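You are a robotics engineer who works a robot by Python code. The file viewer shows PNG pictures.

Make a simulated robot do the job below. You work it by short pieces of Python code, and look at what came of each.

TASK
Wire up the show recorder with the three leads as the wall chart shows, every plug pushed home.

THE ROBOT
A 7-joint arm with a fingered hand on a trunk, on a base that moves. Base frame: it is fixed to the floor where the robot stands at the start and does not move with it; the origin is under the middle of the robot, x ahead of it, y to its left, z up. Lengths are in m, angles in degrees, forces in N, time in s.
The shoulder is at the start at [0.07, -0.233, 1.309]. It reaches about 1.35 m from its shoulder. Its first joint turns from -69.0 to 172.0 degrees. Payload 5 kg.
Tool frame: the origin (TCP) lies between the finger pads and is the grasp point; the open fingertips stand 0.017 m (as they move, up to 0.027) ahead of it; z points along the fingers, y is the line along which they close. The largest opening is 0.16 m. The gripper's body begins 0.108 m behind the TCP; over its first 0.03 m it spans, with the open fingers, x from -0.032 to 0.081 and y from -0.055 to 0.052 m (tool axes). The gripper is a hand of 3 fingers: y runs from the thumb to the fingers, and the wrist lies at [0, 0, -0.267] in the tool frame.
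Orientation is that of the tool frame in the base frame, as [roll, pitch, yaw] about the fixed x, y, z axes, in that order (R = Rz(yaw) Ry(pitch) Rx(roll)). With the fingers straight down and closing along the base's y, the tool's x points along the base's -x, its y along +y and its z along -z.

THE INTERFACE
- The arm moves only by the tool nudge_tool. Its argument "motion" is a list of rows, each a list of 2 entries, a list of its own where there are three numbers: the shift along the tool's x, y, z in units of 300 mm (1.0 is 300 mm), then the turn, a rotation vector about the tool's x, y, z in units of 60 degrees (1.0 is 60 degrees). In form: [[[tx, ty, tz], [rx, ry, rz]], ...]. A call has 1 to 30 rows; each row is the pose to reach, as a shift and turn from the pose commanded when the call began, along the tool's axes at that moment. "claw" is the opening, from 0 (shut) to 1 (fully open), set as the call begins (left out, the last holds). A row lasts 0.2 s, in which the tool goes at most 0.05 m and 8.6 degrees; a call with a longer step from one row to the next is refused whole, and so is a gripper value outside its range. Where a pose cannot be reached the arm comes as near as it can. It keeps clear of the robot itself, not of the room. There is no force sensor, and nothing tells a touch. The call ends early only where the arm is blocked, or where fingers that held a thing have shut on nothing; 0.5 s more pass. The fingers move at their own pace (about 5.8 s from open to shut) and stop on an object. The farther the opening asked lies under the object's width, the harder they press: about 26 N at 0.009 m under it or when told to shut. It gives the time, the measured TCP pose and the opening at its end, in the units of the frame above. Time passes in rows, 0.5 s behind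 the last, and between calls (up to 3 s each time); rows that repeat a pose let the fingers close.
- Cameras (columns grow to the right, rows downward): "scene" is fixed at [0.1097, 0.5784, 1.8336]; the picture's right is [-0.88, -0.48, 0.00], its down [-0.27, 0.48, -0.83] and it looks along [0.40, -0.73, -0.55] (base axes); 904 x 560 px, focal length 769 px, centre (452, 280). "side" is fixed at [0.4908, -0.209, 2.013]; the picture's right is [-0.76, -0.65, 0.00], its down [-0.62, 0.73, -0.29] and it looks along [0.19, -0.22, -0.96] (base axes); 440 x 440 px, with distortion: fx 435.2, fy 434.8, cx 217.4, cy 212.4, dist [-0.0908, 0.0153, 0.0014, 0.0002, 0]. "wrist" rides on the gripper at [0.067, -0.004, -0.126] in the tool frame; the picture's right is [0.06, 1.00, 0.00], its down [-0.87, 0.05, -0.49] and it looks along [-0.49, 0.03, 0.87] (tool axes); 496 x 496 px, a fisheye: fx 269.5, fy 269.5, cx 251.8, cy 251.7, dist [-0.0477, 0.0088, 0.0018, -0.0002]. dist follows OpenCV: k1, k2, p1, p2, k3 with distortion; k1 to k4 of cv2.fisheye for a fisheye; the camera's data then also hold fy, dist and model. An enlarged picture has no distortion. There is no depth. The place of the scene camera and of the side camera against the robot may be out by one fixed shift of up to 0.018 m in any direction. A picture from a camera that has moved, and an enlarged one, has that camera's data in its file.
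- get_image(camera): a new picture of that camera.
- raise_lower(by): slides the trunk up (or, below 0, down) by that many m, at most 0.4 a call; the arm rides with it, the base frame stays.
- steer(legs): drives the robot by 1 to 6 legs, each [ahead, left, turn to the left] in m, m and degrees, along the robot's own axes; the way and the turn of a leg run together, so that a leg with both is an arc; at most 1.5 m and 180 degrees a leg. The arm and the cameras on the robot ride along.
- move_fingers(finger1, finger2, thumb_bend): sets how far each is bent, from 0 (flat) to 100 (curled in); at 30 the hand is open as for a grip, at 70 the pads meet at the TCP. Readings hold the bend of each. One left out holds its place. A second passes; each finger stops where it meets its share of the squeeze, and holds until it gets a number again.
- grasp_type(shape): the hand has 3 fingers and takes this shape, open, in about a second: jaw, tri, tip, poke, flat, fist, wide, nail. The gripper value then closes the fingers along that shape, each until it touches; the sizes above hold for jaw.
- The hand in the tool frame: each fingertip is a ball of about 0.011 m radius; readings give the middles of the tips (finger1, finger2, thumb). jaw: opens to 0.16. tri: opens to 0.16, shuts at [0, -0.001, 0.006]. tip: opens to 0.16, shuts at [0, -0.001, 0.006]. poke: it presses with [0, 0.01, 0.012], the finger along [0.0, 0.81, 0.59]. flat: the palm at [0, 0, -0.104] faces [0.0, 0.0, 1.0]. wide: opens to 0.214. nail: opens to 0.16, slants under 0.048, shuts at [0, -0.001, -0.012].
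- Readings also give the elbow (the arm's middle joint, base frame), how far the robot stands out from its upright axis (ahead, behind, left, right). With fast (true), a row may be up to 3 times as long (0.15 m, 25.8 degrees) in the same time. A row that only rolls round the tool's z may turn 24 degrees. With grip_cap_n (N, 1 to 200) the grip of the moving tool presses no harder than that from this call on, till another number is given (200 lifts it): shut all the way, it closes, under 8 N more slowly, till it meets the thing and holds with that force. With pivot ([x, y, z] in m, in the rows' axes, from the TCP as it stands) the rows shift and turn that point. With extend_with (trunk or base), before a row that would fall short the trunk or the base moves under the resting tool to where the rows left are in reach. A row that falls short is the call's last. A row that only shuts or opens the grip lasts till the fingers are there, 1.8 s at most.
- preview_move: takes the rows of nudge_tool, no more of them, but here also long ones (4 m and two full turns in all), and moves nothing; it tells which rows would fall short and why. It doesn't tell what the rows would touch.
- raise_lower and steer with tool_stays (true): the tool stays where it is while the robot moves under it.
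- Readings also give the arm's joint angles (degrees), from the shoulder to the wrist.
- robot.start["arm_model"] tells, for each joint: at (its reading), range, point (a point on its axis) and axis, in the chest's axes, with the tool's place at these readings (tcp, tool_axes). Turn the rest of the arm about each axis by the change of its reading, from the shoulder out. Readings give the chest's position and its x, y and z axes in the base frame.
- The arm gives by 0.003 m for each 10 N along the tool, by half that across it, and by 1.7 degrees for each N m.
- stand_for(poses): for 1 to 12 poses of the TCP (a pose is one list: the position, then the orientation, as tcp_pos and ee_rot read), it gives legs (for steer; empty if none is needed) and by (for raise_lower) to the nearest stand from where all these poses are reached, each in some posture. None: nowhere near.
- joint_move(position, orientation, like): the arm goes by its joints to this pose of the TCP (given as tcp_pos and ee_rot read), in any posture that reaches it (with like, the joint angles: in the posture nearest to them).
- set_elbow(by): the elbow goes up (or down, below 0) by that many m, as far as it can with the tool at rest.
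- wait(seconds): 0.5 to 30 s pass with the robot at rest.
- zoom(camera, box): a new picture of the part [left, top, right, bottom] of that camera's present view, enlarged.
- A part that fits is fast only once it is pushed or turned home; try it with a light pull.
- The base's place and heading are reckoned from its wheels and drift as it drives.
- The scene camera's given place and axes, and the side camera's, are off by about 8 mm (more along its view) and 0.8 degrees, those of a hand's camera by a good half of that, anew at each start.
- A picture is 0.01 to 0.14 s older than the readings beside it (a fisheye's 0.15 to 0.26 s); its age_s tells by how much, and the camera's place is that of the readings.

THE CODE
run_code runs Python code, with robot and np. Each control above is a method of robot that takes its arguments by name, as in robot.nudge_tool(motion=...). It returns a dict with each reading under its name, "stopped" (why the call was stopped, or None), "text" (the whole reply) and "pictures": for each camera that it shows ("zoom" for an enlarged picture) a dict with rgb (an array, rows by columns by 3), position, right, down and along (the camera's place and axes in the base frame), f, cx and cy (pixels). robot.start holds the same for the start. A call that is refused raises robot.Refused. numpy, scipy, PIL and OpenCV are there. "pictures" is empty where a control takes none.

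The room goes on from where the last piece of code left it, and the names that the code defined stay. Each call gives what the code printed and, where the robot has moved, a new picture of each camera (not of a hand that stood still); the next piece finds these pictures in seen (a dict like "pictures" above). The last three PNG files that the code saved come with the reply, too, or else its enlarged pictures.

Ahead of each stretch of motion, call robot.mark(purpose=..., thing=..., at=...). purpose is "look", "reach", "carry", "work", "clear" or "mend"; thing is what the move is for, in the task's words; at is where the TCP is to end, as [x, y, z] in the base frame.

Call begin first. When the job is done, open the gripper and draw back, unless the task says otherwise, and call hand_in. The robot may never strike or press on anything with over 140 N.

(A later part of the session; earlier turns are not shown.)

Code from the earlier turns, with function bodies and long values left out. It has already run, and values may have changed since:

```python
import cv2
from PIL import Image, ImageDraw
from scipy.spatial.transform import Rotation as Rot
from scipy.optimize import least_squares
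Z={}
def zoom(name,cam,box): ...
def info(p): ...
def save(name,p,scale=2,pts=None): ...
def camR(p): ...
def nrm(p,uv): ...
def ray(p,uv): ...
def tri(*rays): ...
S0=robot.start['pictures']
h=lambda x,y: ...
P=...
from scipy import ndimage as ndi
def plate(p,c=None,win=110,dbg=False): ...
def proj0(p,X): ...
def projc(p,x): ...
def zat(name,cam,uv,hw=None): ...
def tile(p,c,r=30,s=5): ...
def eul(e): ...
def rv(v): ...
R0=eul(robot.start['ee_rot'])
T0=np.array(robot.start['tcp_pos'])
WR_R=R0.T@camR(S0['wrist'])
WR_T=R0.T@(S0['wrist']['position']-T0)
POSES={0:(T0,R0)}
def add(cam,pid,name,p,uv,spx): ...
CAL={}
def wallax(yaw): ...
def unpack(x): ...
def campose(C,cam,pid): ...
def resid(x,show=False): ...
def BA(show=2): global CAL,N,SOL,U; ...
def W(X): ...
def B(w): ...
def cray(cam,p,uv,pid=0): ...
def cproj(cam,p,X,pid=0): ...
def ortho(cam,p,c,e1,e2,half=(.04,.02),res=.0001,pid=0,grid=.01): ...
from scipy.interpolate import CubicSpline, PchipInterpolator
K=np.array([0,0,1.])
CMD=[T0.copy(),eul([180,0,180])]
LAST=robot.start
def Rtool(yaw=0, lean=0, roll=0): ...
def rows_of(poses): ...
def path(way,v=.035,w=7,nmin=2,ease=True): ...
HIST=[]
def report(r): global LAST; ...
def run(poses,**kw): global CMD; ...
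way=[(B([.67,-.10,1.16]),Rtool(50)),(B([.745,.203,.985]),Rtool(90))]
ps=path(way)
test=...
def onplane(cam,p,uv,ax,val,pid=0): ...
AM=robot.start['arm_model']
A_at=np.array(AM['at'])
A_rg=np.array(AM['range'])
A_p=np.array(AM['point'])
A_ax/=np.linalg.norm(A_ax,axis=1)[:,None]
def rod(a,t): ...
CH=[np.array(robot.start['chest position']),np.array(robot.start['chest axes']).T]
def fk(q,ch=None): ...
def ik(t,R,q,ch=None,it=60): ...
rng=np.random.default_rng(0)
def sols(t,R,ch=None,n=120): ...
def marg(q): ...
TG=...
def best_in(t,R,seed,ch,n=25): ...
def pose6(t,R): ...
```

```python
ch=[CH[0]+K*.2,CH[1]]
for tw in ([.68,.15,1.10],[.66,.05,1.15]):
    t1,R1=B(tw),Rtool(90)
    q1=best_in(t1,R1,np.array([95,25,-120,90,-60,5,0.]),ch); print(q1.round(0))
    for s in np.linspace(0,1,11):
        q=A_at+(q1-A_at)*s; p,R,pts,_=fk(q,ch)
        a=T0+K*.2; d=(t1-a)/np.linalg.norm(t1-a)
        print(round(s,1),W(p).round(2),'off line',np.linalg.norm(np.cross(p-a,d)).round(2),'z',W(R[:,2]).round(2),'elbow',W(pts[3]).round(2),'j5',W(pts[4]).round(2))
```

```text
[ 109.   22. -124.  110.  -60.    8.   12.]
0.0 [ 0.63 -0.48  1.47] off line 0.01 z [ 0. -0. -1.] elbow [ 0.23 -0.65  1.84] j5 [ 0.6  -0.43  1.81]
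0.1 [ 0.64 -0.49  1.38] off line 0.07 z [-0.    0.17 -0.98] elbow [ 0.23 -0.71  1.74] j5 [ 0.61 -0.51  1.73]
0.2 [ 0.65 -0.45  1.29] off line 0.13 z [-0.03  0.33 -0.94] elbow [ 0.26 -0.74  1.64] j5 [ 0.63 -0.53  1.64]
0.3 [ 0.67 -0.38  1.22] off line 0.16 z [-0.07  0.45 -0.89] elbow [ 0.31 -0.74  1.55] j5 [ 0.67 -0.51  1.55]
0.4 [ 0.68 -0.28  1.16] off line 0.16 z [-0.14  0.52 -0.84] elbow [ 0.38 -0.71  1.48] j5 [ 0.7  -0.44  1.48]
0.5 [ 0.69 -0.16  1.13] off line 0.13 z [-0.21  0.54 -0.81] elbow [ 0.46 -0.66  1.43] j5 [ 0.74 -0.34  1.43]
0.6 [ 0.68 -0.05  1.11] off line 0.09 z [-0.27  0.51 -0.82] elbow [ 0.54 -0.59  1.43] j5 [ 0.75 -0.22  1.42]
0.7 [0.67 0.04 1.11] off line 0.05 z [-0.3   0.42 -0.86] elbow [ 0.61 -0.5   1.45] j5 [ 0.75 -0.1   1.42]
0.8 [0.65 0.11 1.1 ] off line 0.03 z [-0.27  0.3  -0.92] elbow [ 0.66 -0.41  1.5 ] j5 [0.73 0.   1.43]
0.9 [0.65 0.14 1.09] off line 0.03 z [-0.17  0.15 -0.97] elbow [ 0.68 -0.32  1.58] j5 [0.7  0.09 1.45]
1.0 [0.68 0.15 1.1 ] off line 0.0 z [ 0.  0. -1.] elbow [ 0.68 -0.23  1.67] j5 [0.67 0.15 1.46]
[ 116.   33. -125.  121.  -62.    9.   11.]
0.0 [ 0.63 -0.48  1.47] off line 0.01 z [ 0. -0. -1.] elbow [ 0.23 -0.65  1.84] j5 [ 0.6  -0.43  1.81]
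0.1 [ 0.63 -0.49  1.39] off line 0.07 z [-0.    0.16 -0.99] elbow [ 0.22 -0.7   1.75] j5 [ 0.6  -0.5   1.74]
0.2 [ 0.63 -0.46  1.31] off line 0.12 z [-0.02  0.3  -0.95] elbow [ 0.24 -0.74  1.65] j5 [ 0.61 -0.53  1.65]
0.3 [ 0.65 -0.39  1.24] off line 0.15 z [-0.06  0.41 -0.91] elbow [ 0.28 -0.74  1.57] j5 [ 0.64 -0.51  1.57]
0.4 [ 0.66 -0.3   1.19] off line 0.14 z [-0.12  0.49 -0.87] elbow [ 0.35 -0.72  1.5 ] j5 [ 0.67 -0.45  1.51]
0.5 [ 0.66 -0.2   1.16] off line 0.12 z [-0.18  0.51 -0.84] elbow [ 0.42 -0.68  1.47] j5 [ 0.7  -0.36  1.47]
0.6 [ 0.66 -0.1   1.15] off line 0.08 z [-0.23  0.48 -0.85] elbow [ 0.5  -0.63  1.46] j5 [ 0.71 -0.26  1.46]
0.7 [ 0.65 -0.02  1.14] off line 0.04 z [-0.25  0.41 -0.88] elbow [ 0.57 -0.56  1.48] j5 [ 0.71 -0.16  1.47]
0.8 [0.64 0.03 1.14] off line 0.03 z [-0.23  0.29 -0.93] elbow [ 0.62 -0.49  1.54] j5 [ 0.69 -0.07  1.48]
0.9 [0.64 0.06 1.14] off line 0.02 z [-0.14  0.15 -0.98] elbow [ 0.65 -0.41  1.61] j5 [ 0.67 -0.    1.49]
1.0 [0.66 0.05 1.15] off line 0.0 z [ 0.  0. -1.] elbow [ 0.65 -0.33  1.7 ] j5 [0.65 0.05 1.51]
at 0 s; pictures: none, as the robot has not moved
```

```python
def mark(purpose,thing,at): robot.mark(purpose=purpose,thing=thing,at=[round(float(v),4) for v in at])
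mark('reach','yellow lead, left plug',B([.779,.203,.905]))
r=robot.grasp_type(shape='nail'); print(r['text'])
r=robot.raise_lower(by=0.2); print(r['text'])
t1,R1=B([.68,.15,1.10]),Rtool(90)
p6=pose6(t1,R1)
r=robot.joint_move(position=p6[:3],orientation=p6[3:],like=[109,22,-124,110,-60,8,12]); print(r['text'])
CMD=[t1,R1]; report(r)
```

```text
time: 0.9
tcp_pos: [0.4665, -0.6506, 1.2667]
ee_rot: [180.0, -0.1, 180.0]
finger_gap: 0.16
shape: nail
bend: [30.0, 30.0, 30.0]
fingertips: [[0.0155, 0.0898, 0.0073], [-0.015, 0.0891, 0.007], [0.0001, -0.0925, 0.0057]]
joint angles: [13.4, 126.5, -5.8, 115.4, -82.2, 35.8, 21.6]
elbow: [0.0312, -0.6862, 1.6412]
trunk travel left (down, up): [-0.699, 0.241]
robot x, y, heading: [-0.0027, -0.0012, 0.1]
stands out: [0.521, 0.28, 0.28, 0.793]
chest position: [0.0031, -0.0072, 1.3084]
chest axes: [[1.0, 0.0, -0.0017], [0.0, 1.0, 0.0058], [0.0017, -0.0058, 1.0]]
time: 3.8
tcp_pos: [0.4676, -0.6528, 1.467]
ee_rot: [180.0, -0.1, 180.0]
finger_gap: 0.16
shape: nail
bend: [30.0, 30.0, 30.0]
fingertips: [[0.0155, 0.0898, 0.0073], [-0.015, 0.0891, 0.007], [0.0001, -0.0925, 0.0057]]
joint angles: [13.4, 126.4, -5.8, 115.5, -82.2, 35.7, 21.7]
elbow: [0.0285, -0.6882, 1.8394]
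trunk travel left (down, up): [-0.899, 0.041]
robot x, y, heading: [-0.0027, -0.0012, 0.1]
stands out: [0.521, 0.28, 0.28, 0.795]
chest position: [0.0032, -0.0081, 1.5099]
chest axes: [[1.0, 0.0, -0.0016], [0.0, 1.0, 0.0058], [0.0016, -0.0058, 1.0]]
time: 13.3
tcp_pos: [0.6937, -0.0586, 1.0998]
ee_rot: [179.8, 0.0, -107.5]
finger_gap: 0.1601
shape: nail
bend: [30.0, 30.0, 30.0]
fingertips: [[0.0148, 0.09, 0.006], [-0.0145, 0.0901, 0.0061], [0.0001, -0.0925, 0.0057]]
joint angles: [109.6, 22.0, -123.3, 110.8, -60.0, 8.2, 13.2]
elbow: [0.5756, -0.4151, 1.6688]
trunk travel left (down, up): [-0.899, 0.041]
robot x, y, heading: [-0.0027, -0.0012, 0.1]
stands out: [0.799, 0.28, 0.28, 0.51]
chest position: [0.0083, -0.0036, 1.5089]
chest axes: [[1.0, 0.0, -0.0049], [0.0, 1.0, 0.0028], [0.0049, -0.0028, 1.0]]
t 13.3 stopped None | tcp(n,u,z) [0.68   0.1493 1.0998] err mm [-0.  -0.7 -0.2] rot err [-0.2  -0.    0.28]
  gap 0.1601 bend [30.0, 30.0, 30.0] tips [[0.0148, 0.09, 0.006], [-0.0145, 0.0901, 0.0061], [0.0001, -0.0925, 0.0057]] q [109.6, 22.0, -123.3, 110.8, -60.0, 8.2, 13.2]
at 13 s; pictures: scene, wrist, side
```

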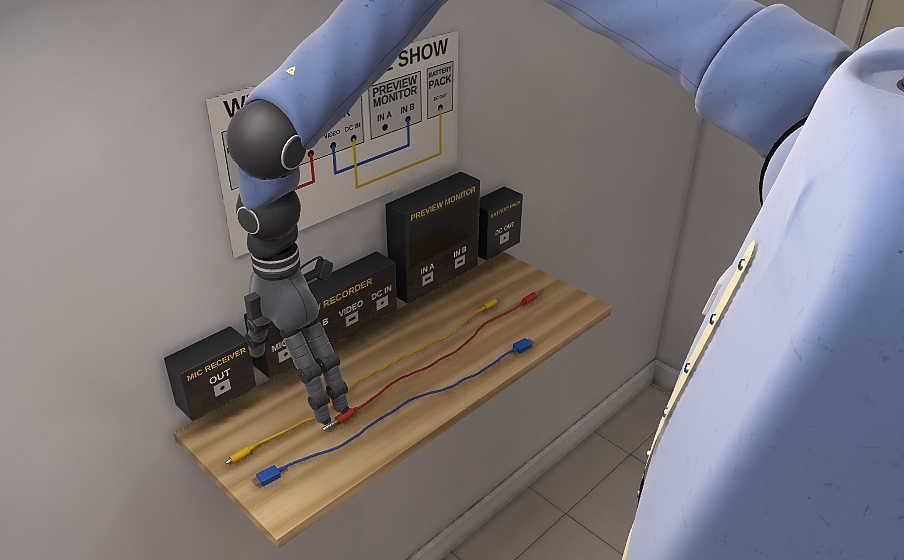

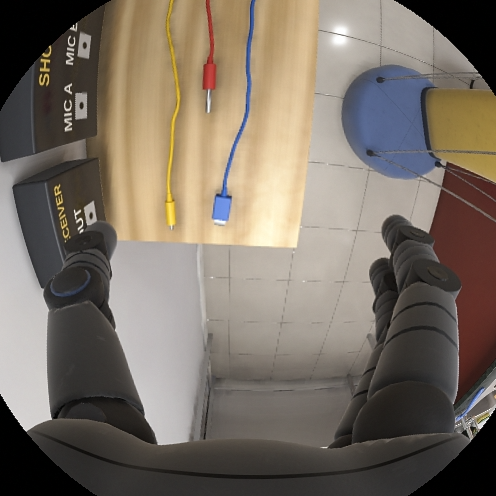

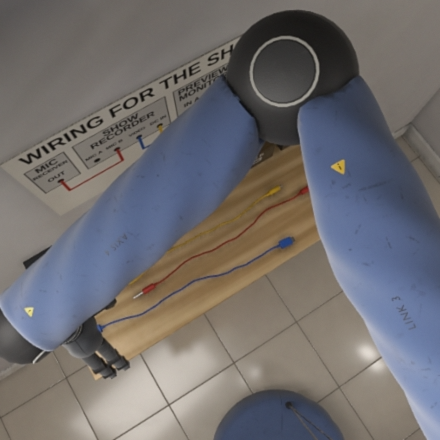

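```python
def newpose():
    global PID
    PID=max(POSES)+1
    p=robot.get_image(camera='wrist')['pictures']['wrist']
    t,R=np.array(LAST['tcp_pos']),eul(LAST['ee_rot'])
    Rw=camR(p)@WR_R.T; tw=p['position']-Rw@WR_T
    print('pose',PID,'cam-derived minus reading mm',((tw-t)*1000).round(2),np.degrees(Rot.from_matrix(R.T@Rw).as_rotvec()).round(2))
    POSES[PID]=(t,R); CAL['pose'][PID]=(t,R); CAMPOSES[PID]=(tw,Rw)
    return PID
CAMPOSES={0:(T0,R0)}
def look_plates(names):
    out={};T=[]
    for k in names:
        X=CAL['pts'][k]; uv=cproj('wrist',S0['wrist'],X,PID)
        d=np.linalg.norm(X-campose(CAL,'wrist',PID)[0])
        p=zat(f'w{PID}_{k}','wrist',uv,hw=max(35,int(12/d)))
        c0=cproj('wrist',p,X,PID)
        im=p['rgb'].copy()
        try:
            c,q=plate(p,c0); out[k]=(p,c,q); print(k,c0.round(1),c.round(1))
            for a in list(q)+[c]: cv2.circle(im,(int(round(a[0])),int(round(a[1]))),2,(0,255,0),-1)
        except Exception as e: print(k,'fail',e)
        T.append(im)
    Image.fromarray(np.hstack(T)).save('plates.png')
    return out
newpose()
o=look_plates(['OUT','MICA','MICB'])
X=CAL['pts']['corL'];p=zat('w1_corL','wrist',cproj('wrist',S0['wrist'],X,PID))
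T=[tile(p,cproj('wrist',p,X,PID),r=40)]
Image.fromarray(np.hstack(T)).save('b.png')
p=zoom('sc_hand2','scene',[200,250,400,430]); save('c',p,1,[cproj('scene',p,POSES[1][0]+POSES[1][1]@np.array(f)) for f in LAST['fingertips']])
```

```text
pose 1 cam-derived minus reading mm [-0.4   0.1  -0.32] [ 0.17 -0.05  0.09]
OUT [286.  264.3] [266.6 233.9]
MICA [312.9 306.1] [299.5 283.5]
MICB [368.8 298.2] [358.8 280.3]
at 13 s; pictures: plates.png, b.png, c.png
```

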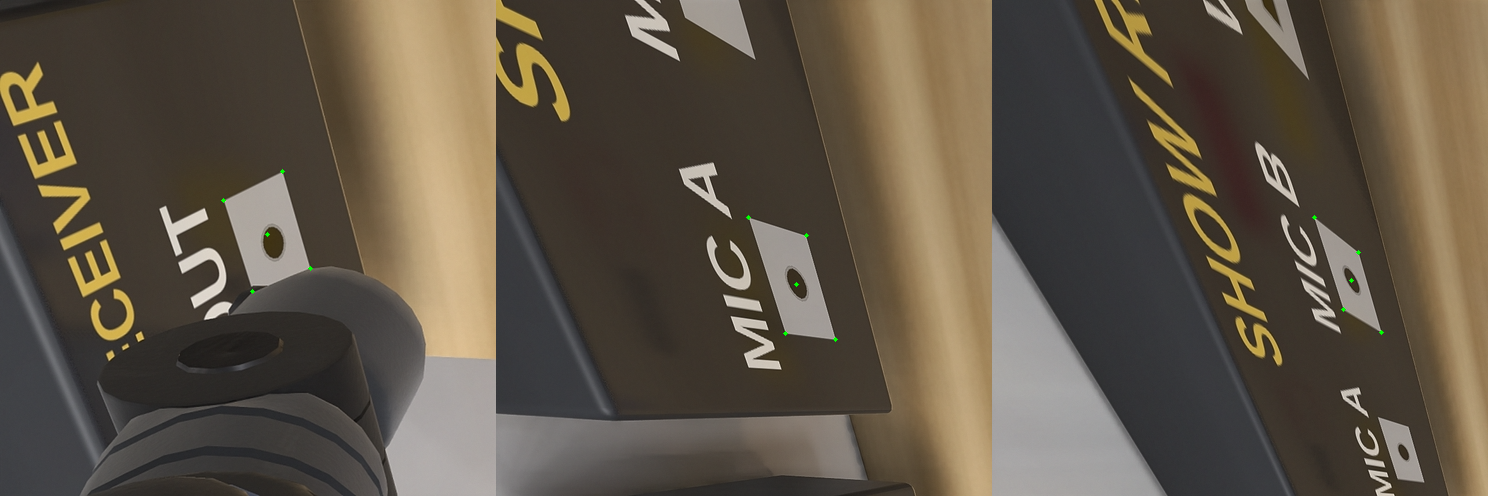

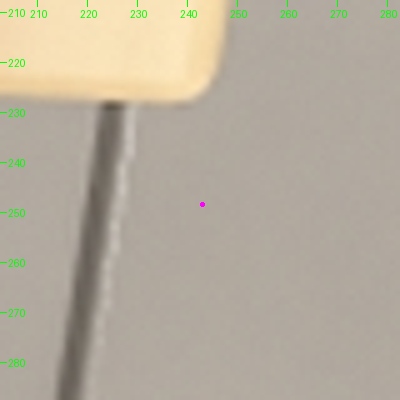

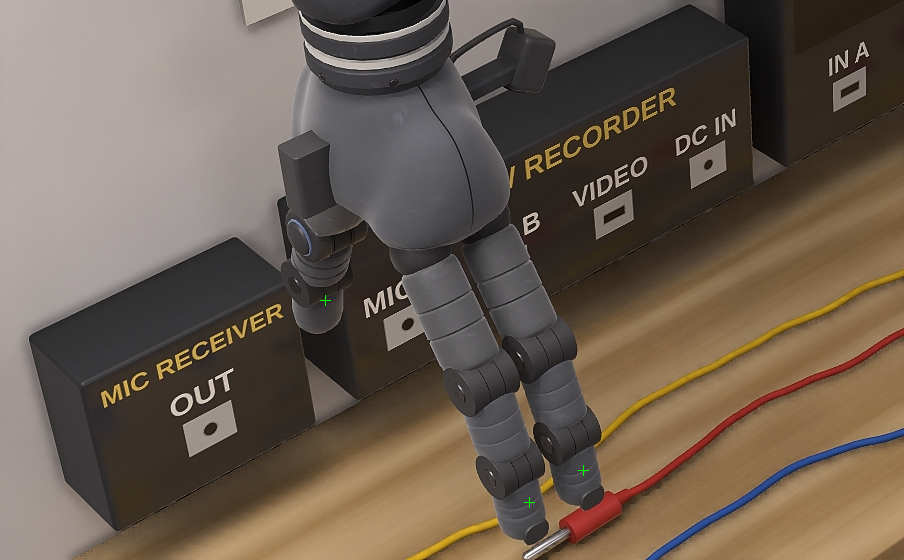

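```python
for k in ('MICA','MICB'): add('wrist',1,k,o[k][0],o[k][1],.7)
add('wrist',1,'OUT',o['OUT'][0],(273.3,241.8),1.2)
add('wrist',1,'corL',Z['w1_corL'],(243.5,225.5),1.5)
for i,uv in ((0,(578,484)),(1,(521,517)),(2,(319,311))): add('scene',1,('tool',tuple(LAST['fingertips'][i])),Z['sc_hand2'],uv,2.5)
BA()
for k,v in CAL['pts'].items(): print(k,W(v))
for k,v in list(P.items())[:6]:
    X,e=tri(*[cray(c,*a) for c,a in zip(('scene','side','wrist'),v)]); print(k,W(X),e)
r=run(path([(B([.72,.19,1.04]),Rtool(90)),(B([.75,.198,.975]),Rtool(90))],nmin=22),claw=.17)
```

```text
cost 8.8 n 41
scene [ 0.0024 -0.0041 -0.017 ] [-0.13  1.11  0.22] +- [0.0041 0.0019 0.003 ]
side [-0.0042  0.0086 -0.0106] [ 0.19 -0.29 -0.18] +- [0.003  0.0021 0.0017]
wrist [0.0029 0.0025 0.0012] [0.24 0.09 0.24] +- [0.0015 0.0013 0.0015]
yaw -17.35 n,z [0.8511 0.9866] +- 0.13 [0.0014 0.0017 0.0014] u [ 0.1798  0.0584 -0.0094 -0.0852 -0.1571 -0.2737 -0.3635 -0.4981]
OUT [0.8511 0.1798 0.9866]
MICA [0.8511 0.0584 0.9866]
MICB [ 0.8511 -0.0094  0.9866]
VIDEO [ 0.8511 -0.0852  0.9866]
DCIN [ 0.8511 -0.1571  0.9866]
INA [ 0.8511 -0.2737  0.9866]
INB [ 0.8511 -0.3635  0.9866]
DCOUT [ 0.8511 -0.4981  0.9866]
cMICA [ 0.9022 -0.0273  1.2991]
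cINA [ 0.9022 -0.2248  1.2991]
corL [0.6079 0.2536 0.9007]
corR [ 0.6079 -0.5618  0.9007]
yLtip [0.7789 0.2309 0.9078] [0.0001, 0.0001]
rLtip [0.7304 0.0788 0.9084] [0.0001, 0.0001]
bLtip [0.7134 0.2224 0.9079] [0.0002, 0.0002]
yRtip [ 0.78   -0.4051  0.9085] [0.0005, 0.0004, 0.0004]
rRtip [ 0.7372 -0.4992  0.909 ] [0.0001, 0.0005, 0.0005]
bRtip [ 0.6432 -0.349   0.909 ] [0.0003, 0.0007, 0.0009]
t 17.9 stopped None | tcp(n,u,z) [0.7498 0.1982 0.9763] err mm [-0.2  0.2  1.3] rot err [-0.2   0.1   0.15]
  gap 0.0286 bend [68.0, 68.0, 54.0] tips [[0.0155, 0.0238, -0.0126], [-0.0146, 0.0236, -0.0112], [-0.0005, -0.026, -0.0129]] q [99.3, 15.6, -126.7, 93.6, -55.5, 6.8, 4.7]
at 18 s; pictures: scene, wrist, side
```

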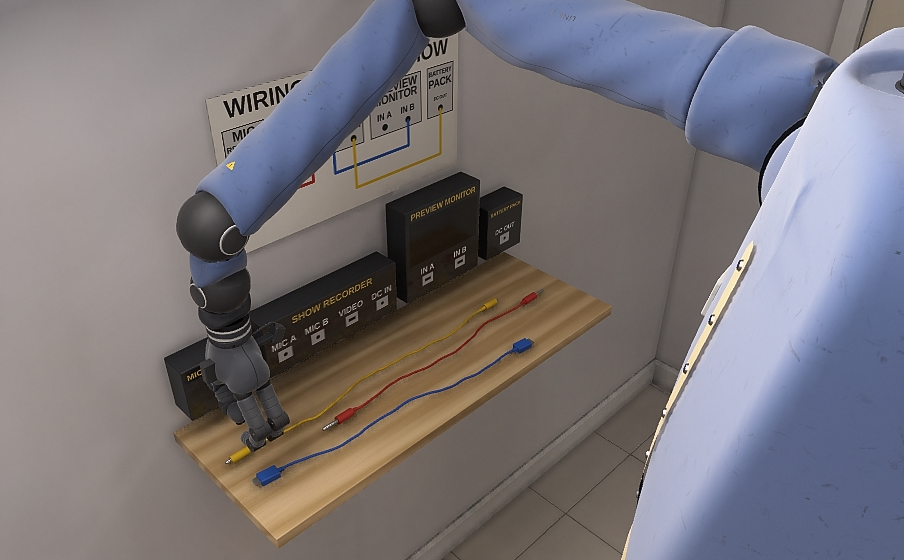

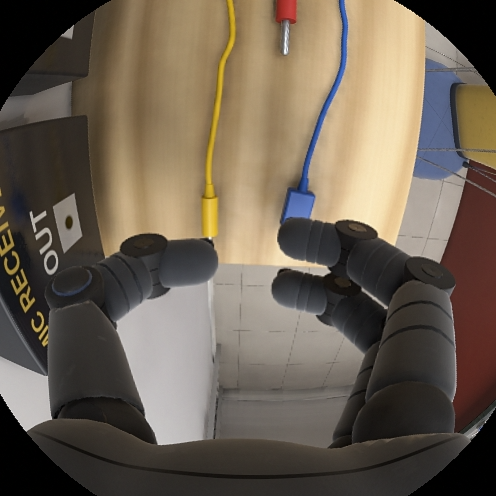

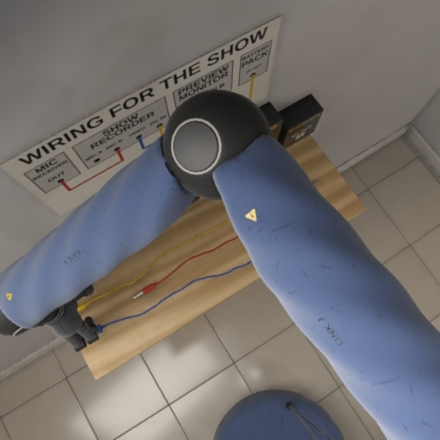

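```python
newpose()
o=look_plates(['OUT'])
def tp(f,pid=None):
    t,R=CAL['pose'][pid if pid is not None else PID]; return t+R@np.array(f)
p=zoom('w2_f','wrist',[120,150,400,350]); save('a',p,2,[cproj('wrist',p,tp(f),PID) for f in LAST['fingertips']])
p=zoom('sc_hand3','scene',[175,370,325,465]); save('c',p,1,[cproj('scene',p,tp(f)) for f in LAST['fingertips']])
```

```text
pose 2 cam-derived minus reading mm [-0.36 -0.34 -1.24] [0.07 0.05 0.07]
OUT [328.8 276.6] [325.9 276.7]
at 18 s; pictures: plates.png, a.png, c.png
```

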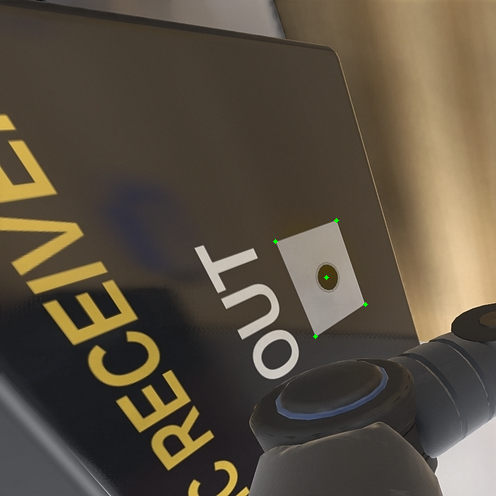

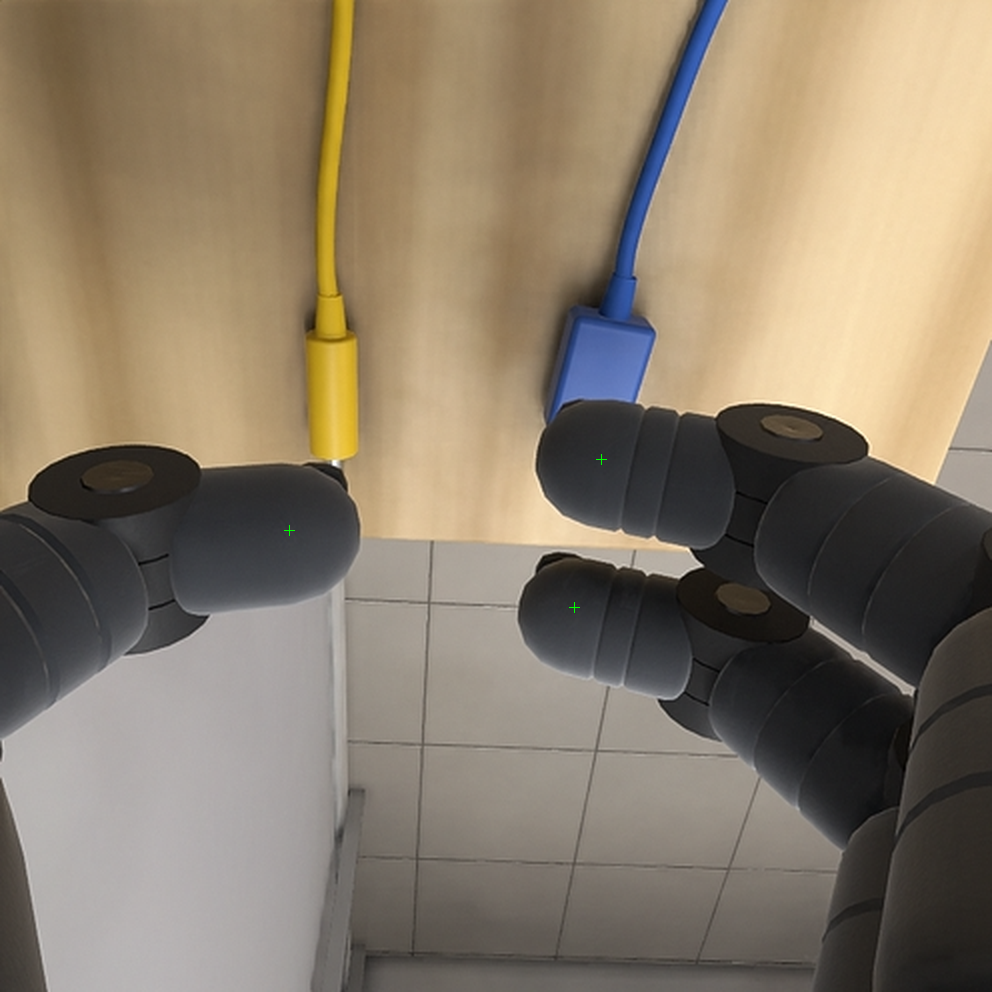

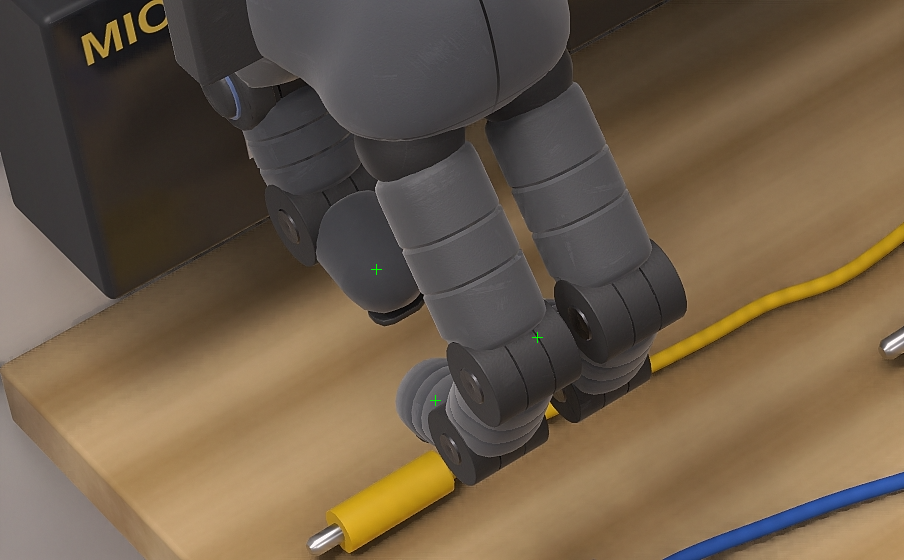

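```python
add('wrist',2,'OUT',o['OUT'][0],o['OUT'][1],.7)
for i,uv in ((0,h(602,464)),(1,h(575,614)),(2,h(289,534))): add('wrist',2,('tool',tuple(LAST['fingertips'][i])),Z['w2_f'],uv,1.5)
add('scene',2,('tool',tuple(LAST['fingertips'][1])),Z['sc_hand3'],(439,401),2.5)
add('scene',2,('tool',tuple(LAST['fingertips'][2])),Z['sc_hand3'],(381,268),2.5)
BA()
def toolray(p,uv): return CAL['wr'][0],CAL['wr'][1]@nrm(p,uv)
def tool_on(p,uv,ax,val):
    o,d=toolray(p,uv); return o+d*(val-o[ax])/d[ax]
pw=seen['wrist']
print('nail: f1 DIP',tool_on(Z['w2_f'],h(792,430),0,.0275),'f2 DIP',tool_on(Z['w2_f'],h(744,600),0,-.003),'thumb DIP',tool_on(Z['w2_f'],h(117,478),0,.0135))
print('nail: f1 PIP',tool_on(pw,(430,269),0,.0285),'thumb PIP',tool_on(pw,(72,284),0,.015))
p0=S0['wrist']
print('open: f1 DIP',tool_on(p0,(414,234),0,.0275),'PIP',tool_on(p0,(437,273),0,.0285),'thumb DIP',tool_on(p0,(85,240),0,.0135),'PIP',tool_on(p0,(68,284),0,.015))
p=zoom('w2_t','wrist',[20,200,240,420]); save('a',p,2)
p=zoom('sd_h3','side',[20,270,120,370]); save('b',p,2)
```

```text
cost 10.6 n 47
scene [ 0.0034 -0.0036 -0.016 ] [-0.18  1.15  0.22] +- [0.003  0.0014 0.0027]
side [-0.003   0.0083 -0.0105] [ 0.16 -0.26 -0.14] +- [0.0025 0.0019 0.0013]
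wrist [0.0033 0.0026 0.0021] [ 0.19 -0.01  0.22] +- [0.0005 0.0004 0.0005]
yaw -17.4 n,z [0.852  0.9856] +- 0.09 [0.0007 0.0008 0.0012] u [ 0.1805  0.0589 -0.009  -0.0849 -0.1568 -0.2736 -0.3634 -0.4981]
nail: f1 DIP [ 0.0275  0.0469 -0.0235] f2 DIP [-0.003   0.0479 -0.0216] thumb DIP [ 0.0135 -0.0488 -0.0219]
nail: f1 PIP [ 0.0285  0.0662 -0.057 ] thumb PIP [ 0.015  -0.0668 -0.0587]
open: f1 DIP [ 0.0275  0.0797 -0.0232] PIP [ 0.0285  0.0681 -0.0597] thumb DIP [ 0.0135 -0.0837 -0.0207] PIP [ 0.015  -0.0687 -0.059 ]
at 18 s; pictures: a.png, b.png
```

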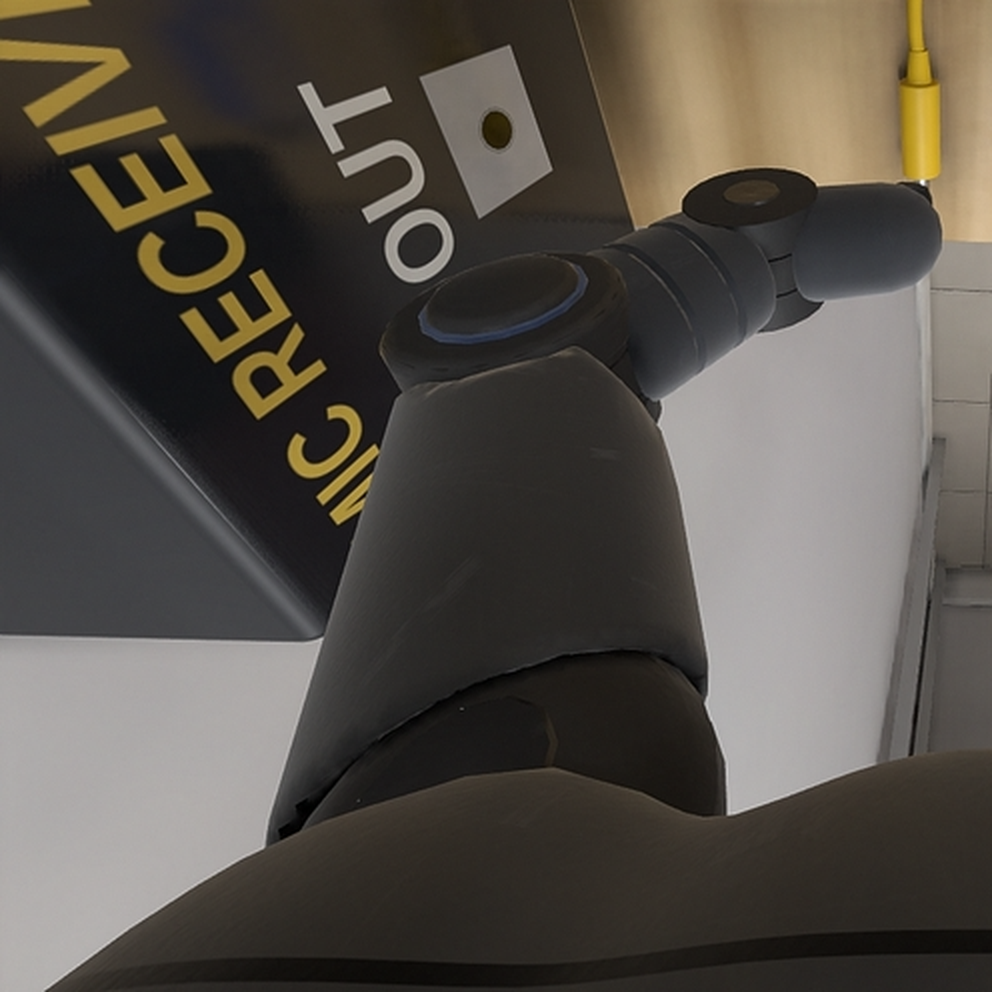

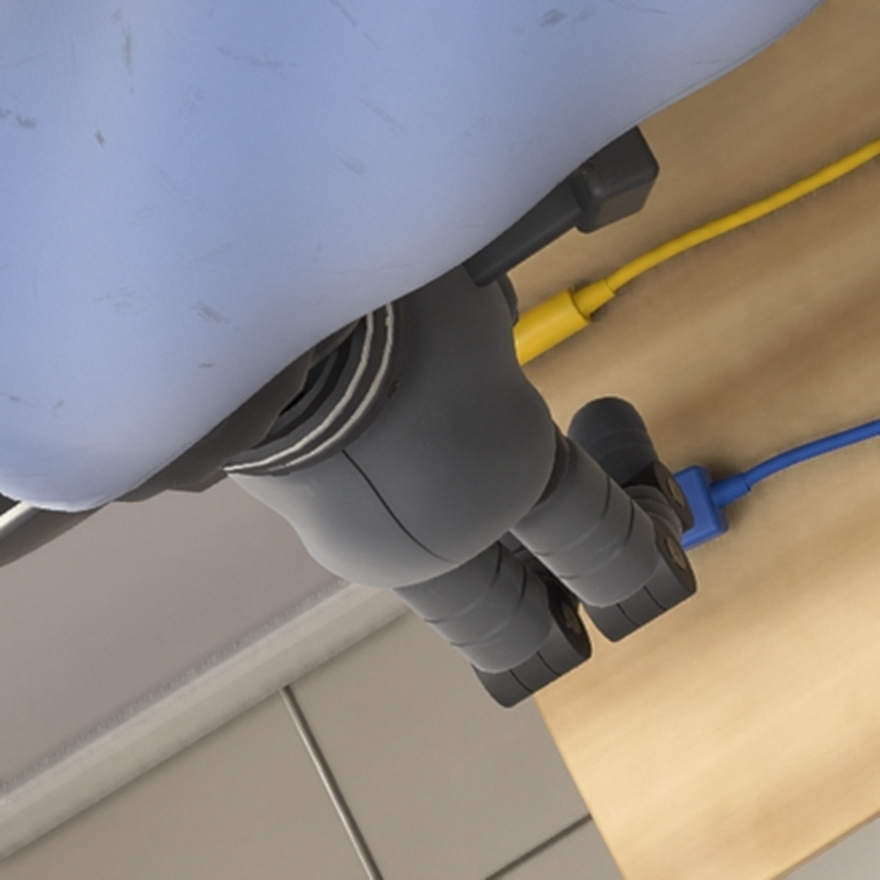

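```python
from scipy.spatial import ConvexHull
DIM={'y':dict(r=.0064,L=.033,e=.001,Lr=.010,r1=.004,r2=.003,rp=.00275,Lp=.009),
     'r':dict(r=.0074,L=.033,e=.001,Lr=.010,r1=.004,r2=.003,rp=.0032,Lp=.030),
     'b':dict(w=.0103,hh=.006,L=.032,e=.0015,Lr=.010,r1=.004,r2=.003,Lp=.009)}
ang=np.linspace(0,2*np.pi,32,endpoint=False)
def ring(x,r): return np.c_[np.full(32,x),r*np.cos(ang),r*np.sin(ang)]
SPH=np.array([[np.cos(a)*np.cos(b),np.sin(a)*np.cos(b),np.sin(b)] for a in np.linspace(0,np.pi/2,4) for b in np.linspace(0,np.pi/2,4)])
def parts(col,D=None):
    D=D or DIM[col]; L,e=D['L'],D['e']
    rel=np.vstack([ring(-L,D['r1']),ring(-L-D['Lr'],D['r2'])])
    if col!='b':
        r=D['r']; body=np.vstack([ring(0,r-.0002),ring(-.0002,r),ring(-L+e,r),ring(-L+.3*e,r-.3*e),ring(-L,r-e)])
        pin=np.vstack([ring(0,D['rp']),ring(D['Lp']-.002,D['rp']),ring(D['Lp'],D['rp']-.0013)])
    else:
        hs=np.array([L/2,D['w'],D['hh']])
        body=np.vstack([(hs-e+e*SPH)*np.array([a,b,c]) for a in(1,-1) for b in (1,-1) for c in (1,-1)])-[L/2,0,0]
        pin=np.array([[x,b*(.007-c*.3),d*(.00225-c)] for x,c in((0,0),(D['Lp']-.002,0),(D['Lp'],.001)) for b in(1,-1) for d in(1,-1)])
    return [body,rel,pin]
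def pj(view,X):
    cam,p,pid=view[:3]
    o,R=CAL['wr'] if cam=='tool' else campose(CAL,cam,pid)
    v=(np.atleast_2d(X)-o)@R
    return np.c_[p['f']*v[:,0]/v[:,2]+p['cx'],p['f']*v[:,1]/v[:,2]+p['cy']]
def score(rgb,col):
    a=cv2.GaussianBlur(rgb.astype(np.float32),(0,0),.8); R_,G,B_=a[...,0],a[...,1],a[...,2]
    if col=='y': return np.minimum((G-B_)/(G+12)-.50,G/(R_+1)-.6)
    if col=='r': return (R_-G)/(R_+12)-.45
    return (B_-R_)/(B_+R_+20)-.14
def edges(p,col):
    s=score(p['rgb'],col); m=ndi.binary_fill_holes(ndi.binary_opening(s>0,iterations=1))
    out=[]
    for ax in (0,1):
        a,b=(s[:-1],s[1:]) if ax==0 else (s[:,:-1],s[:,1:]); ma,mb=(m[:-1],m[1:]) if ax==0 else (m[:,:-1],m[:,1:])
        yy,xx=np.nonzero((ma!=mb)&(a*b<0)); f=a[yy,xx]/(a[yy,xx]-b[yy,xx])
        out.append(np.c_[xx+f*(ax==1),yy+f*(ax==0)])
    return np.vstack(out)
def sdist(P2,E):
    eq=ConvexHull(P2).equations; return (E@eq[:,:2].T+eq[:,2]).max(1)
BALL=np.vstack([SPH*np.array([a,b,c]) for a in(1,-1) for b in (1,-1) for c in (1,-1)])
def finger_hulls(tips,pid,grow=.0012):
    t,R=CAL['pose'][pid]; H=[]
    for i,f in enumerate(tips):
        f=np.array(f); s=-1 if i==2 else 1; r=(.012 if i==2 else .011)+grow
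        d=f+[0,s*.023,-.0105]; k=np.array([f[0],s*(.055+.45*abs(f[1])),-.058]); b=np.array([f[0],s*.042,-.108])
        nail=f+[0,-s*.001,.0115]+BALL*np.array([.008,.007,.004])
        H+=[np.vstack([f+BALL*r,d+BALL*r]),nail,np.vstack([d+BALL*(r+.003),k+BALL*(r+.004)]),np.vstack([k+BALL*(r+.004),b+BALL*(r+.004)])]
    return [t+x@R.T for x in H]
def plugR(yaw,pitch=0,roll=0): return np.array([N,U,K]).T@eul([roll,-pitch,yaw])
def fitplug(col,views,X0,R0_,free=(),tips=None,pts=(),flat=False,name='fit',rounds=(.004,.0015,.0007),crop=None):
    D=dict(DIM[col]); x=np.zeros(6+len(free)); E0=[]
    for v in views:
        E=edges(v[1],col)
        if tips is not None and v[2]==PID:
            for Hh in finger_hulls(tips,v[2])[:12]:
                o,Rc=campose(CAL,v[0],v[2])
                if ((Hh-o)@Rc[:,2]).min()>.01: E=E[sdist(pj(v,Hh),E)>0]
        E0.append(E)
    sc=[np.linalg.norm(campose(CAL,v[0],v[2])[0]-X0)/v[1]['f'] for v in views]
    def model(x):
        d=dict(D)
        for i,k in enumerate(free): d[k]=D[k]+x[6+i]
        R=R0_@rv(x[3:6]*30); X=X0+x[:3]
        return X,R,d,[X+q@R.T for q in parts(col,d)]
    def dist(x,v,E):
        X,R,d,ps=model(x)
        return np.minimum(*[sdist(pj(v,q),E) for q in ps[:2]])
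    for th in rounds:
        X,R,d,ps=model(x); Es=[]
        cord=X+np.vstack([ring(-d['L']-d['Lr']-.0005,.0026),ring(-d['L']-d['Lr']-.02,.006)])@R.T
        for v,E,s in zip(views,E0,sc):
            k=(np.abs(dist(x,v,E))*s<th)&(sdist(pj(v,ps[2]),E)*s>.0006)&(sdist(pj(v,cord),E)*s>.0001); Es.append(E[k])
        def f(x):
            X,R,d,ps=model(x)
            r=[dist(x,v,E)*s/.0001 for v,E,s in zip(views,Es,sc)]
            for vi,loc,uv,w in pts: r+=[(pj(views[vi],X+R@np.array(loc))[0]-uv)*sc[vi]/.0001]*w
            r.append(x/.01)
            if col!='b' or flat: r+=[[x[3]*1e5]]*20
            if flat: r+=[[R[2,0]*1e3]]*200
            return np.concatenate(r)
        sol=least_squares(f,x,x_scale=1e-3,loss='soft_l1',f_scale=1.0,diff_step=None); x=sol.x
    X,R,d,ps=model(x); T=[]
    for v,E in zip(views,Es):
        allp=pj(v,np.vstack(ps)); c=(allp.max(0)+allp.min(0))/2; hw=(allp.max(0)-allp.min(0)).max()*(crop or .62); s=250/hw
        M=np.array([[s,0,250-s*c[0]],[0,s,250-s*c[1]]]); im=cv2.warpAffine(v[1]['rgb'],M,(500,500),flags=cv2.INTER_CUBIC)
        for e in E[::3]: cv2.circle(im,tuple(np.round(e*s+M[:,2]).astype(int).tolist()),1,(255,0,255),-1)
        for q in ps:
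            q2=pj(v,q); q2=q2[ConvexHull(q2).vertices]*s+M[:,2]; cv2.polylines(im,[np.round(q2*16).astype(np.int32)],True,(0,255,0),1,cv2.LINE_AA,4)
        T.append(im)
    Image.fromarray(np.hstack(T)).save(name+'.png')
    e=Rot.from_matrix(np.array([N,U,K])@R).as_euler('xyz',degrees=True)
    print(name,'front',W(X),'yaw %.1f pitch-up %.1f roll %.1f'%(e[2],-e[1],e[0]),{k:round(d[k]*1000,2) for k in free},'n',[len(E) for E in Es],'rms',[round(float(np.sqrt(np.mean((dist(x,v,E)*s)**2))*1000),2) if len(E) else None for v,E,s in zip(views,Es,sc)])
    return X,R,d
def wview(X,hw=45):
    return ('wrist',zat('tmp','wrist',cproj('wrist',S0['wrist'],X,PID),hw=hw),PID)
def fview(cam,X): return (cam,zat('tmp',cam,cproj(cam,S0[cam],X)),PID)
PLUG={}
vy=wview(B([.779,.205,.907]))
PLUG['yL']=fitplug('y',[('scene',Z['scene_yL'],0),('side',Z['side_yL'],0),vy],B([.7795,.223,.907]),plugR(90),free=('r','L','Lr','r1','r2'),tips=LAST['fingertips'],name='a')
PLUG['bL']=fitplug('b',[('scene',Z['scene_bL'],0),('side',Z['side_bL'],0),wview(B([.712,.195,.907]))],B([.712,.214,.907]),plugR(83),free=('w','hh','e','L','Lr','r1','r2'),tips=LAST['fingertips'],name='b')
PLUG['rL']=fitplug('r',[('scene',Z['scene_rL'],0),('side',Z['side_rL'],0)],B([.731,.05,.908]),plugR(90),free=('r','L','Lr','r1','r2'),name='c')
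```

```text
a front [0.7791 0.2231 0.9068] yaw 90.4 pitch-up 0.0 roll -0.0 {'r': np.float64(6.42), 'L': np.float64(32.09), 'Lr': np.float64(10.08), 'r1': np.float64(4.25), 'r2': np.float64(3.02)} n [617, 374, 674] rms [0.12, 0.2, 0.14]
b front [0.7126 0.214  0.9073] yaw 84.0 pitch-up 1.1 roll 4.0 {'w': np.float64(9.36), 'hh': np.float64(6.23), 'e': np.float64(-0.0), 'L': np.float64(30.88), 'Lr': np.float64(16.15), 'r1': np.float64(4.19), 'r2': np.float64(2.11)} n [734, 397, 670] rms [0.17, 0.39, 0.27]
c front [0.7307 0.0504 0.9084] yaw 90.8 pitch-up 0.3 roll -0.0 {'r': np.float64(7.24), 'L': np.float64(32.07), 'Lr': np.float64(12.2), 'r1': np.float64(4.04), 'r2': np.float64(2.63)} n [574, 395] rms [0.11, 0.13]
at 18 s; pictures: a.png, b.png, c.png
```

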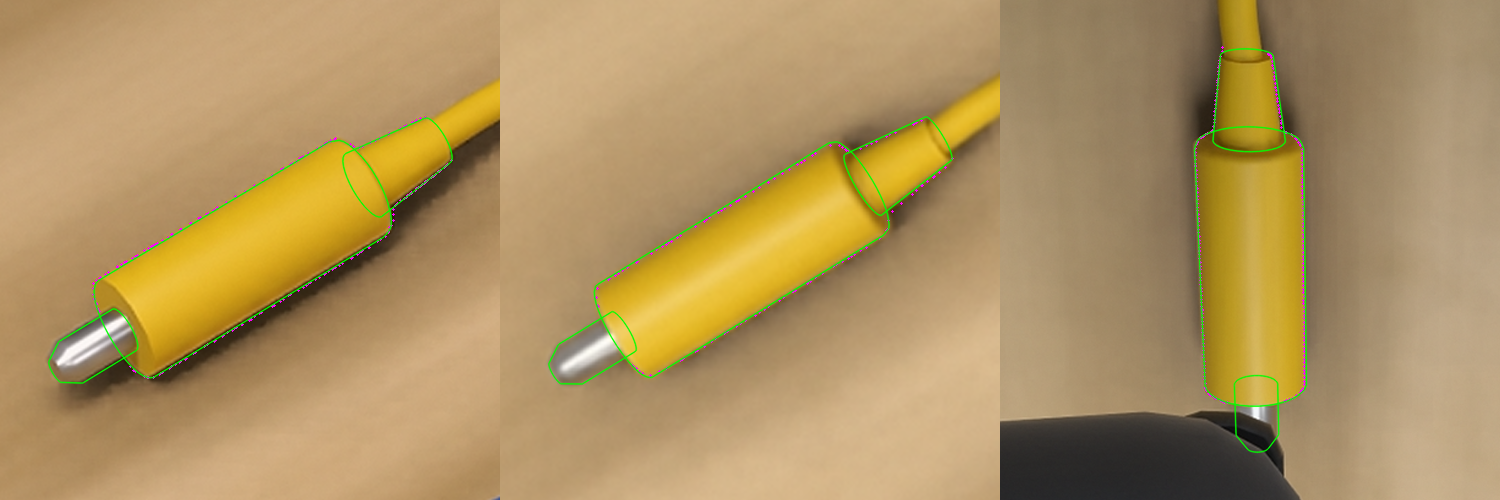

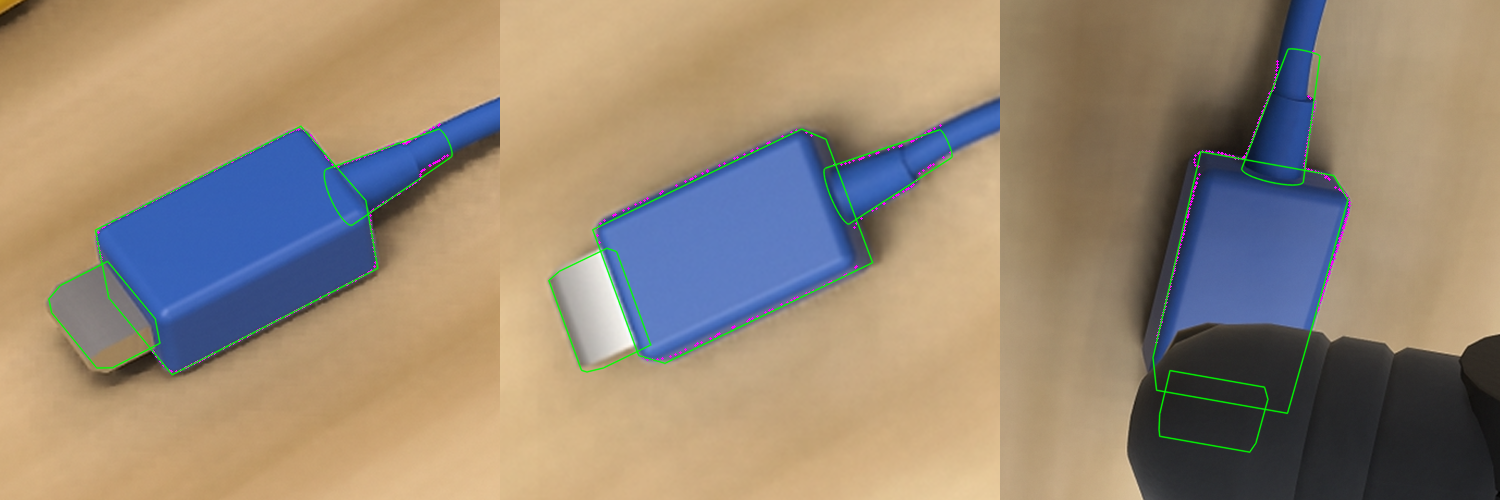

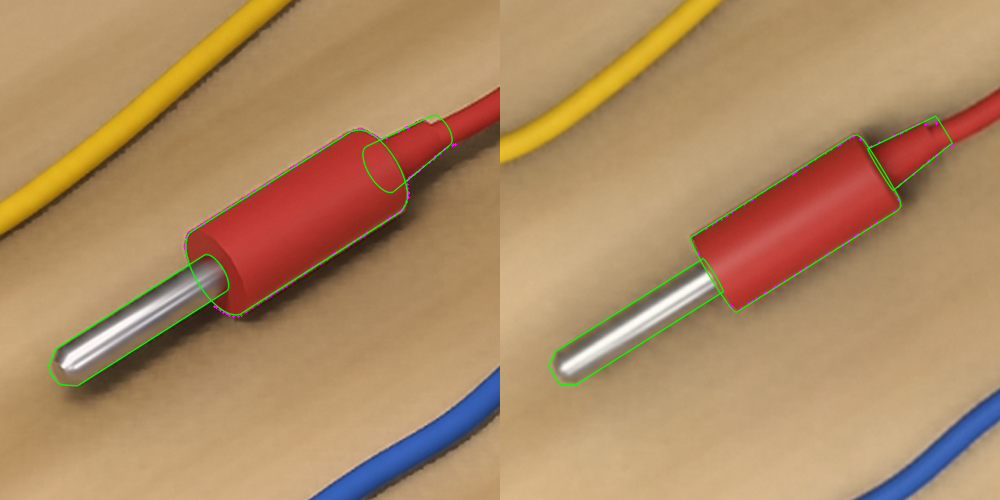

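```python
DIM['y'].update(r=.0064,L=.032,r1=.0042);DIM['r'].update(r=.00725,L=.032,r1=.0042)
def sym(cx,pw_,uvw,uvs):
    def f(x):
        a=np.array([cx+x[0],x[1],x[2]]); b=np.array([cx-x[0],x[1],x[2]])
        return np.r_[(cproj('wrist',pw_,tp(a),2)-uvw)*.1/pw_['f'],(cproj('scene',Z['sc_hand3'],tp(b))-uvs)*1.2/Z['sc_hand3']['f']]*1000
    s=least_squares(f,[.013,0,-.03],x_scale=1e-3); return s.x,s.fun.round(2)
print('f2 DIP',*sym(-.015,Z['w2_f'],h(744,600),(451,446)))
print('th DIP',*sym(0,Z['w2_f'],h(117,478),(288,222)))
x,e=sym(0,Z['w2_t'],h(505,297),(229,95));print('th PIP',x,e)
print('th PIP outer',tool_on(Z['w2_t'],h(380,348),0,x[0]-.002),'inner',tool_on(Z['w2_t'],h(628,285),0,x[0]-.002))
print('f1 PIP',*sym(.015,pw,(430,269),(579,321)))
p=zoom('w2_n','wrist',[180,205,320,315]); save('a',p,2)
p=zat('sc_n','scene',(240,420)); save('b',p,1)
```

```text
f2 DIP [ 0.0103  0.0485 -0.0205] [-0.12  0.56 -0.2   0.34]
th DIP [ 0.012  -0.0495 -0.0208] [-0.13  0.64 -0.27  0.45]
th PIP [ 0.0083 -0.0767 -0.0475] [ 0.79 -0.83 -0.26 -1.38]
th PIP outer [ 0.0063 -0.0873 -0.0586] inner [ 0.0063 -0.0625 -0.0418]
f1 PIP [ 0.0114  0.0679 -0.0558] [-0.13  1.15 -0.6   0.8 ]
at 18 s; pictures: a.png, b.png
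```

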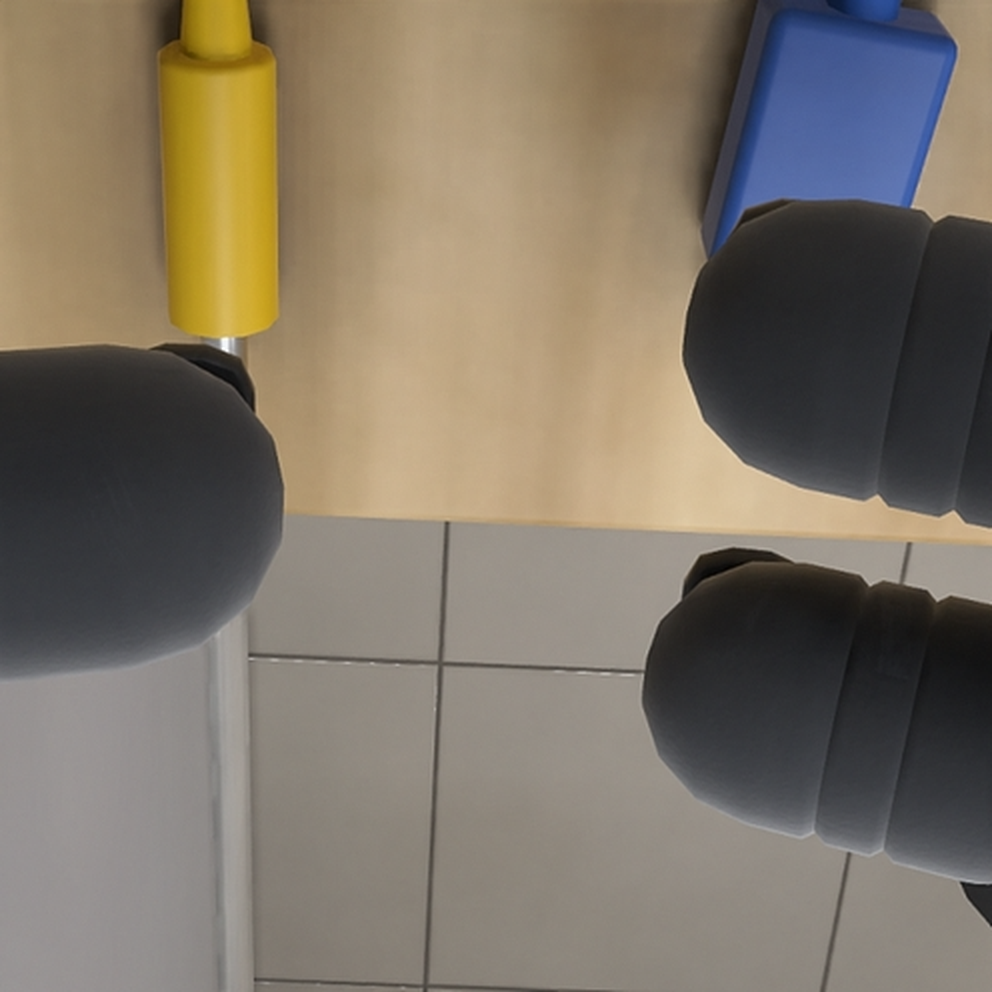

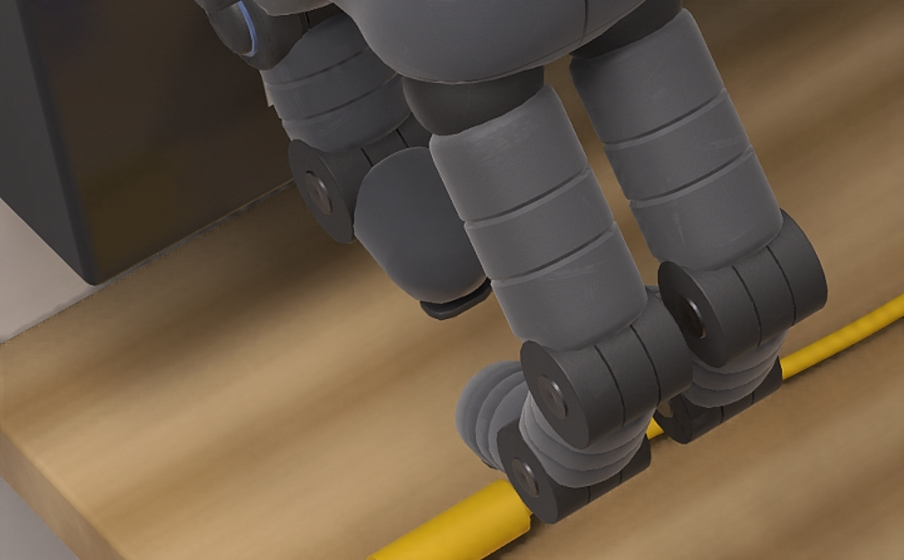

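```python
def totool(X,pid=None):
    t,R=CAL['pose'][pid if pid is not None else PID]; return R.T@(X-t)
X,e=tri(cray('scene',Z['sc_n'],(488,293)),cray('wrist',Z['w2_n'],h(238,355),2)); print('thumb nail corner',totool(X),e)
X,e=tri(cray('scene',Z['sc_n'],(465,309)),cray('wrist',Z['w2_n'],h(254,410),2)); print('thumb nail mid',totool(X),e)
Rg=Rtool(90.4,0,8)
mark('reach','yellow lead, left plug',B([.7755,.1976,.904]))
r=run(path([(B([.768,.1976,.945]),Rg),(B([.7755,.1976,.922]),Rg)],v=.015,nmin=6),claw=.125)
newpose()
vy=wview(B([.779,.205,.907]),70)
X,R,_=fitplug('y',[vy,('scene',Z['scene_yL'],0),('side',Z['side_yL'],0)],PLUG['yL'][0],PLUG['yL'][1],tips=LAST['fingertips'],name='a')
print('plug front in tool',totool(X))
p=zoom('tmp','scene',[150,380,310,500]); save('b',p,1)
```

```text
thumb nail corner [ 0.0059 -0.0192 -0.0004] [0.0002, 0.0002]
thumb nail mid [ 0.0005 -0.0185  0.0001] [0.0007, 0.0007]
t 19.6 stopped None | tcp(n,u,z) [0.7749 0.1978 0.9218] err mm [-0.6  0.2 -0.2] rot err [ 0.   -0.08  0.12]
  gap 0.0189 bend [70.0, 70.0, 55.0] tips [[0.0147, 0.0208, -0.011], [-0.015, 0.0201, -0.0106], [-0.0003, -0.0223, -0.0129]] q [92.5, 16.4, -123.2, 91.5, -57.7, -6.7, 1.9]
pose 3 cam-derived minus reading mm [-0.35 -1.27 -0.93] [-0.08  0.1   0.04]
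a front [0.7793 0.2232 0.9068] yaw 90.5 pitch-up 0.4 roll 0.0 {} n [555, 614, 370] rms [0.29, 0.16, 0.34]
plug front in tool [-0.0253 -0.0024  0.0155]
at 20 s; pictures: scene, wrist, side, a.png, b.png
```

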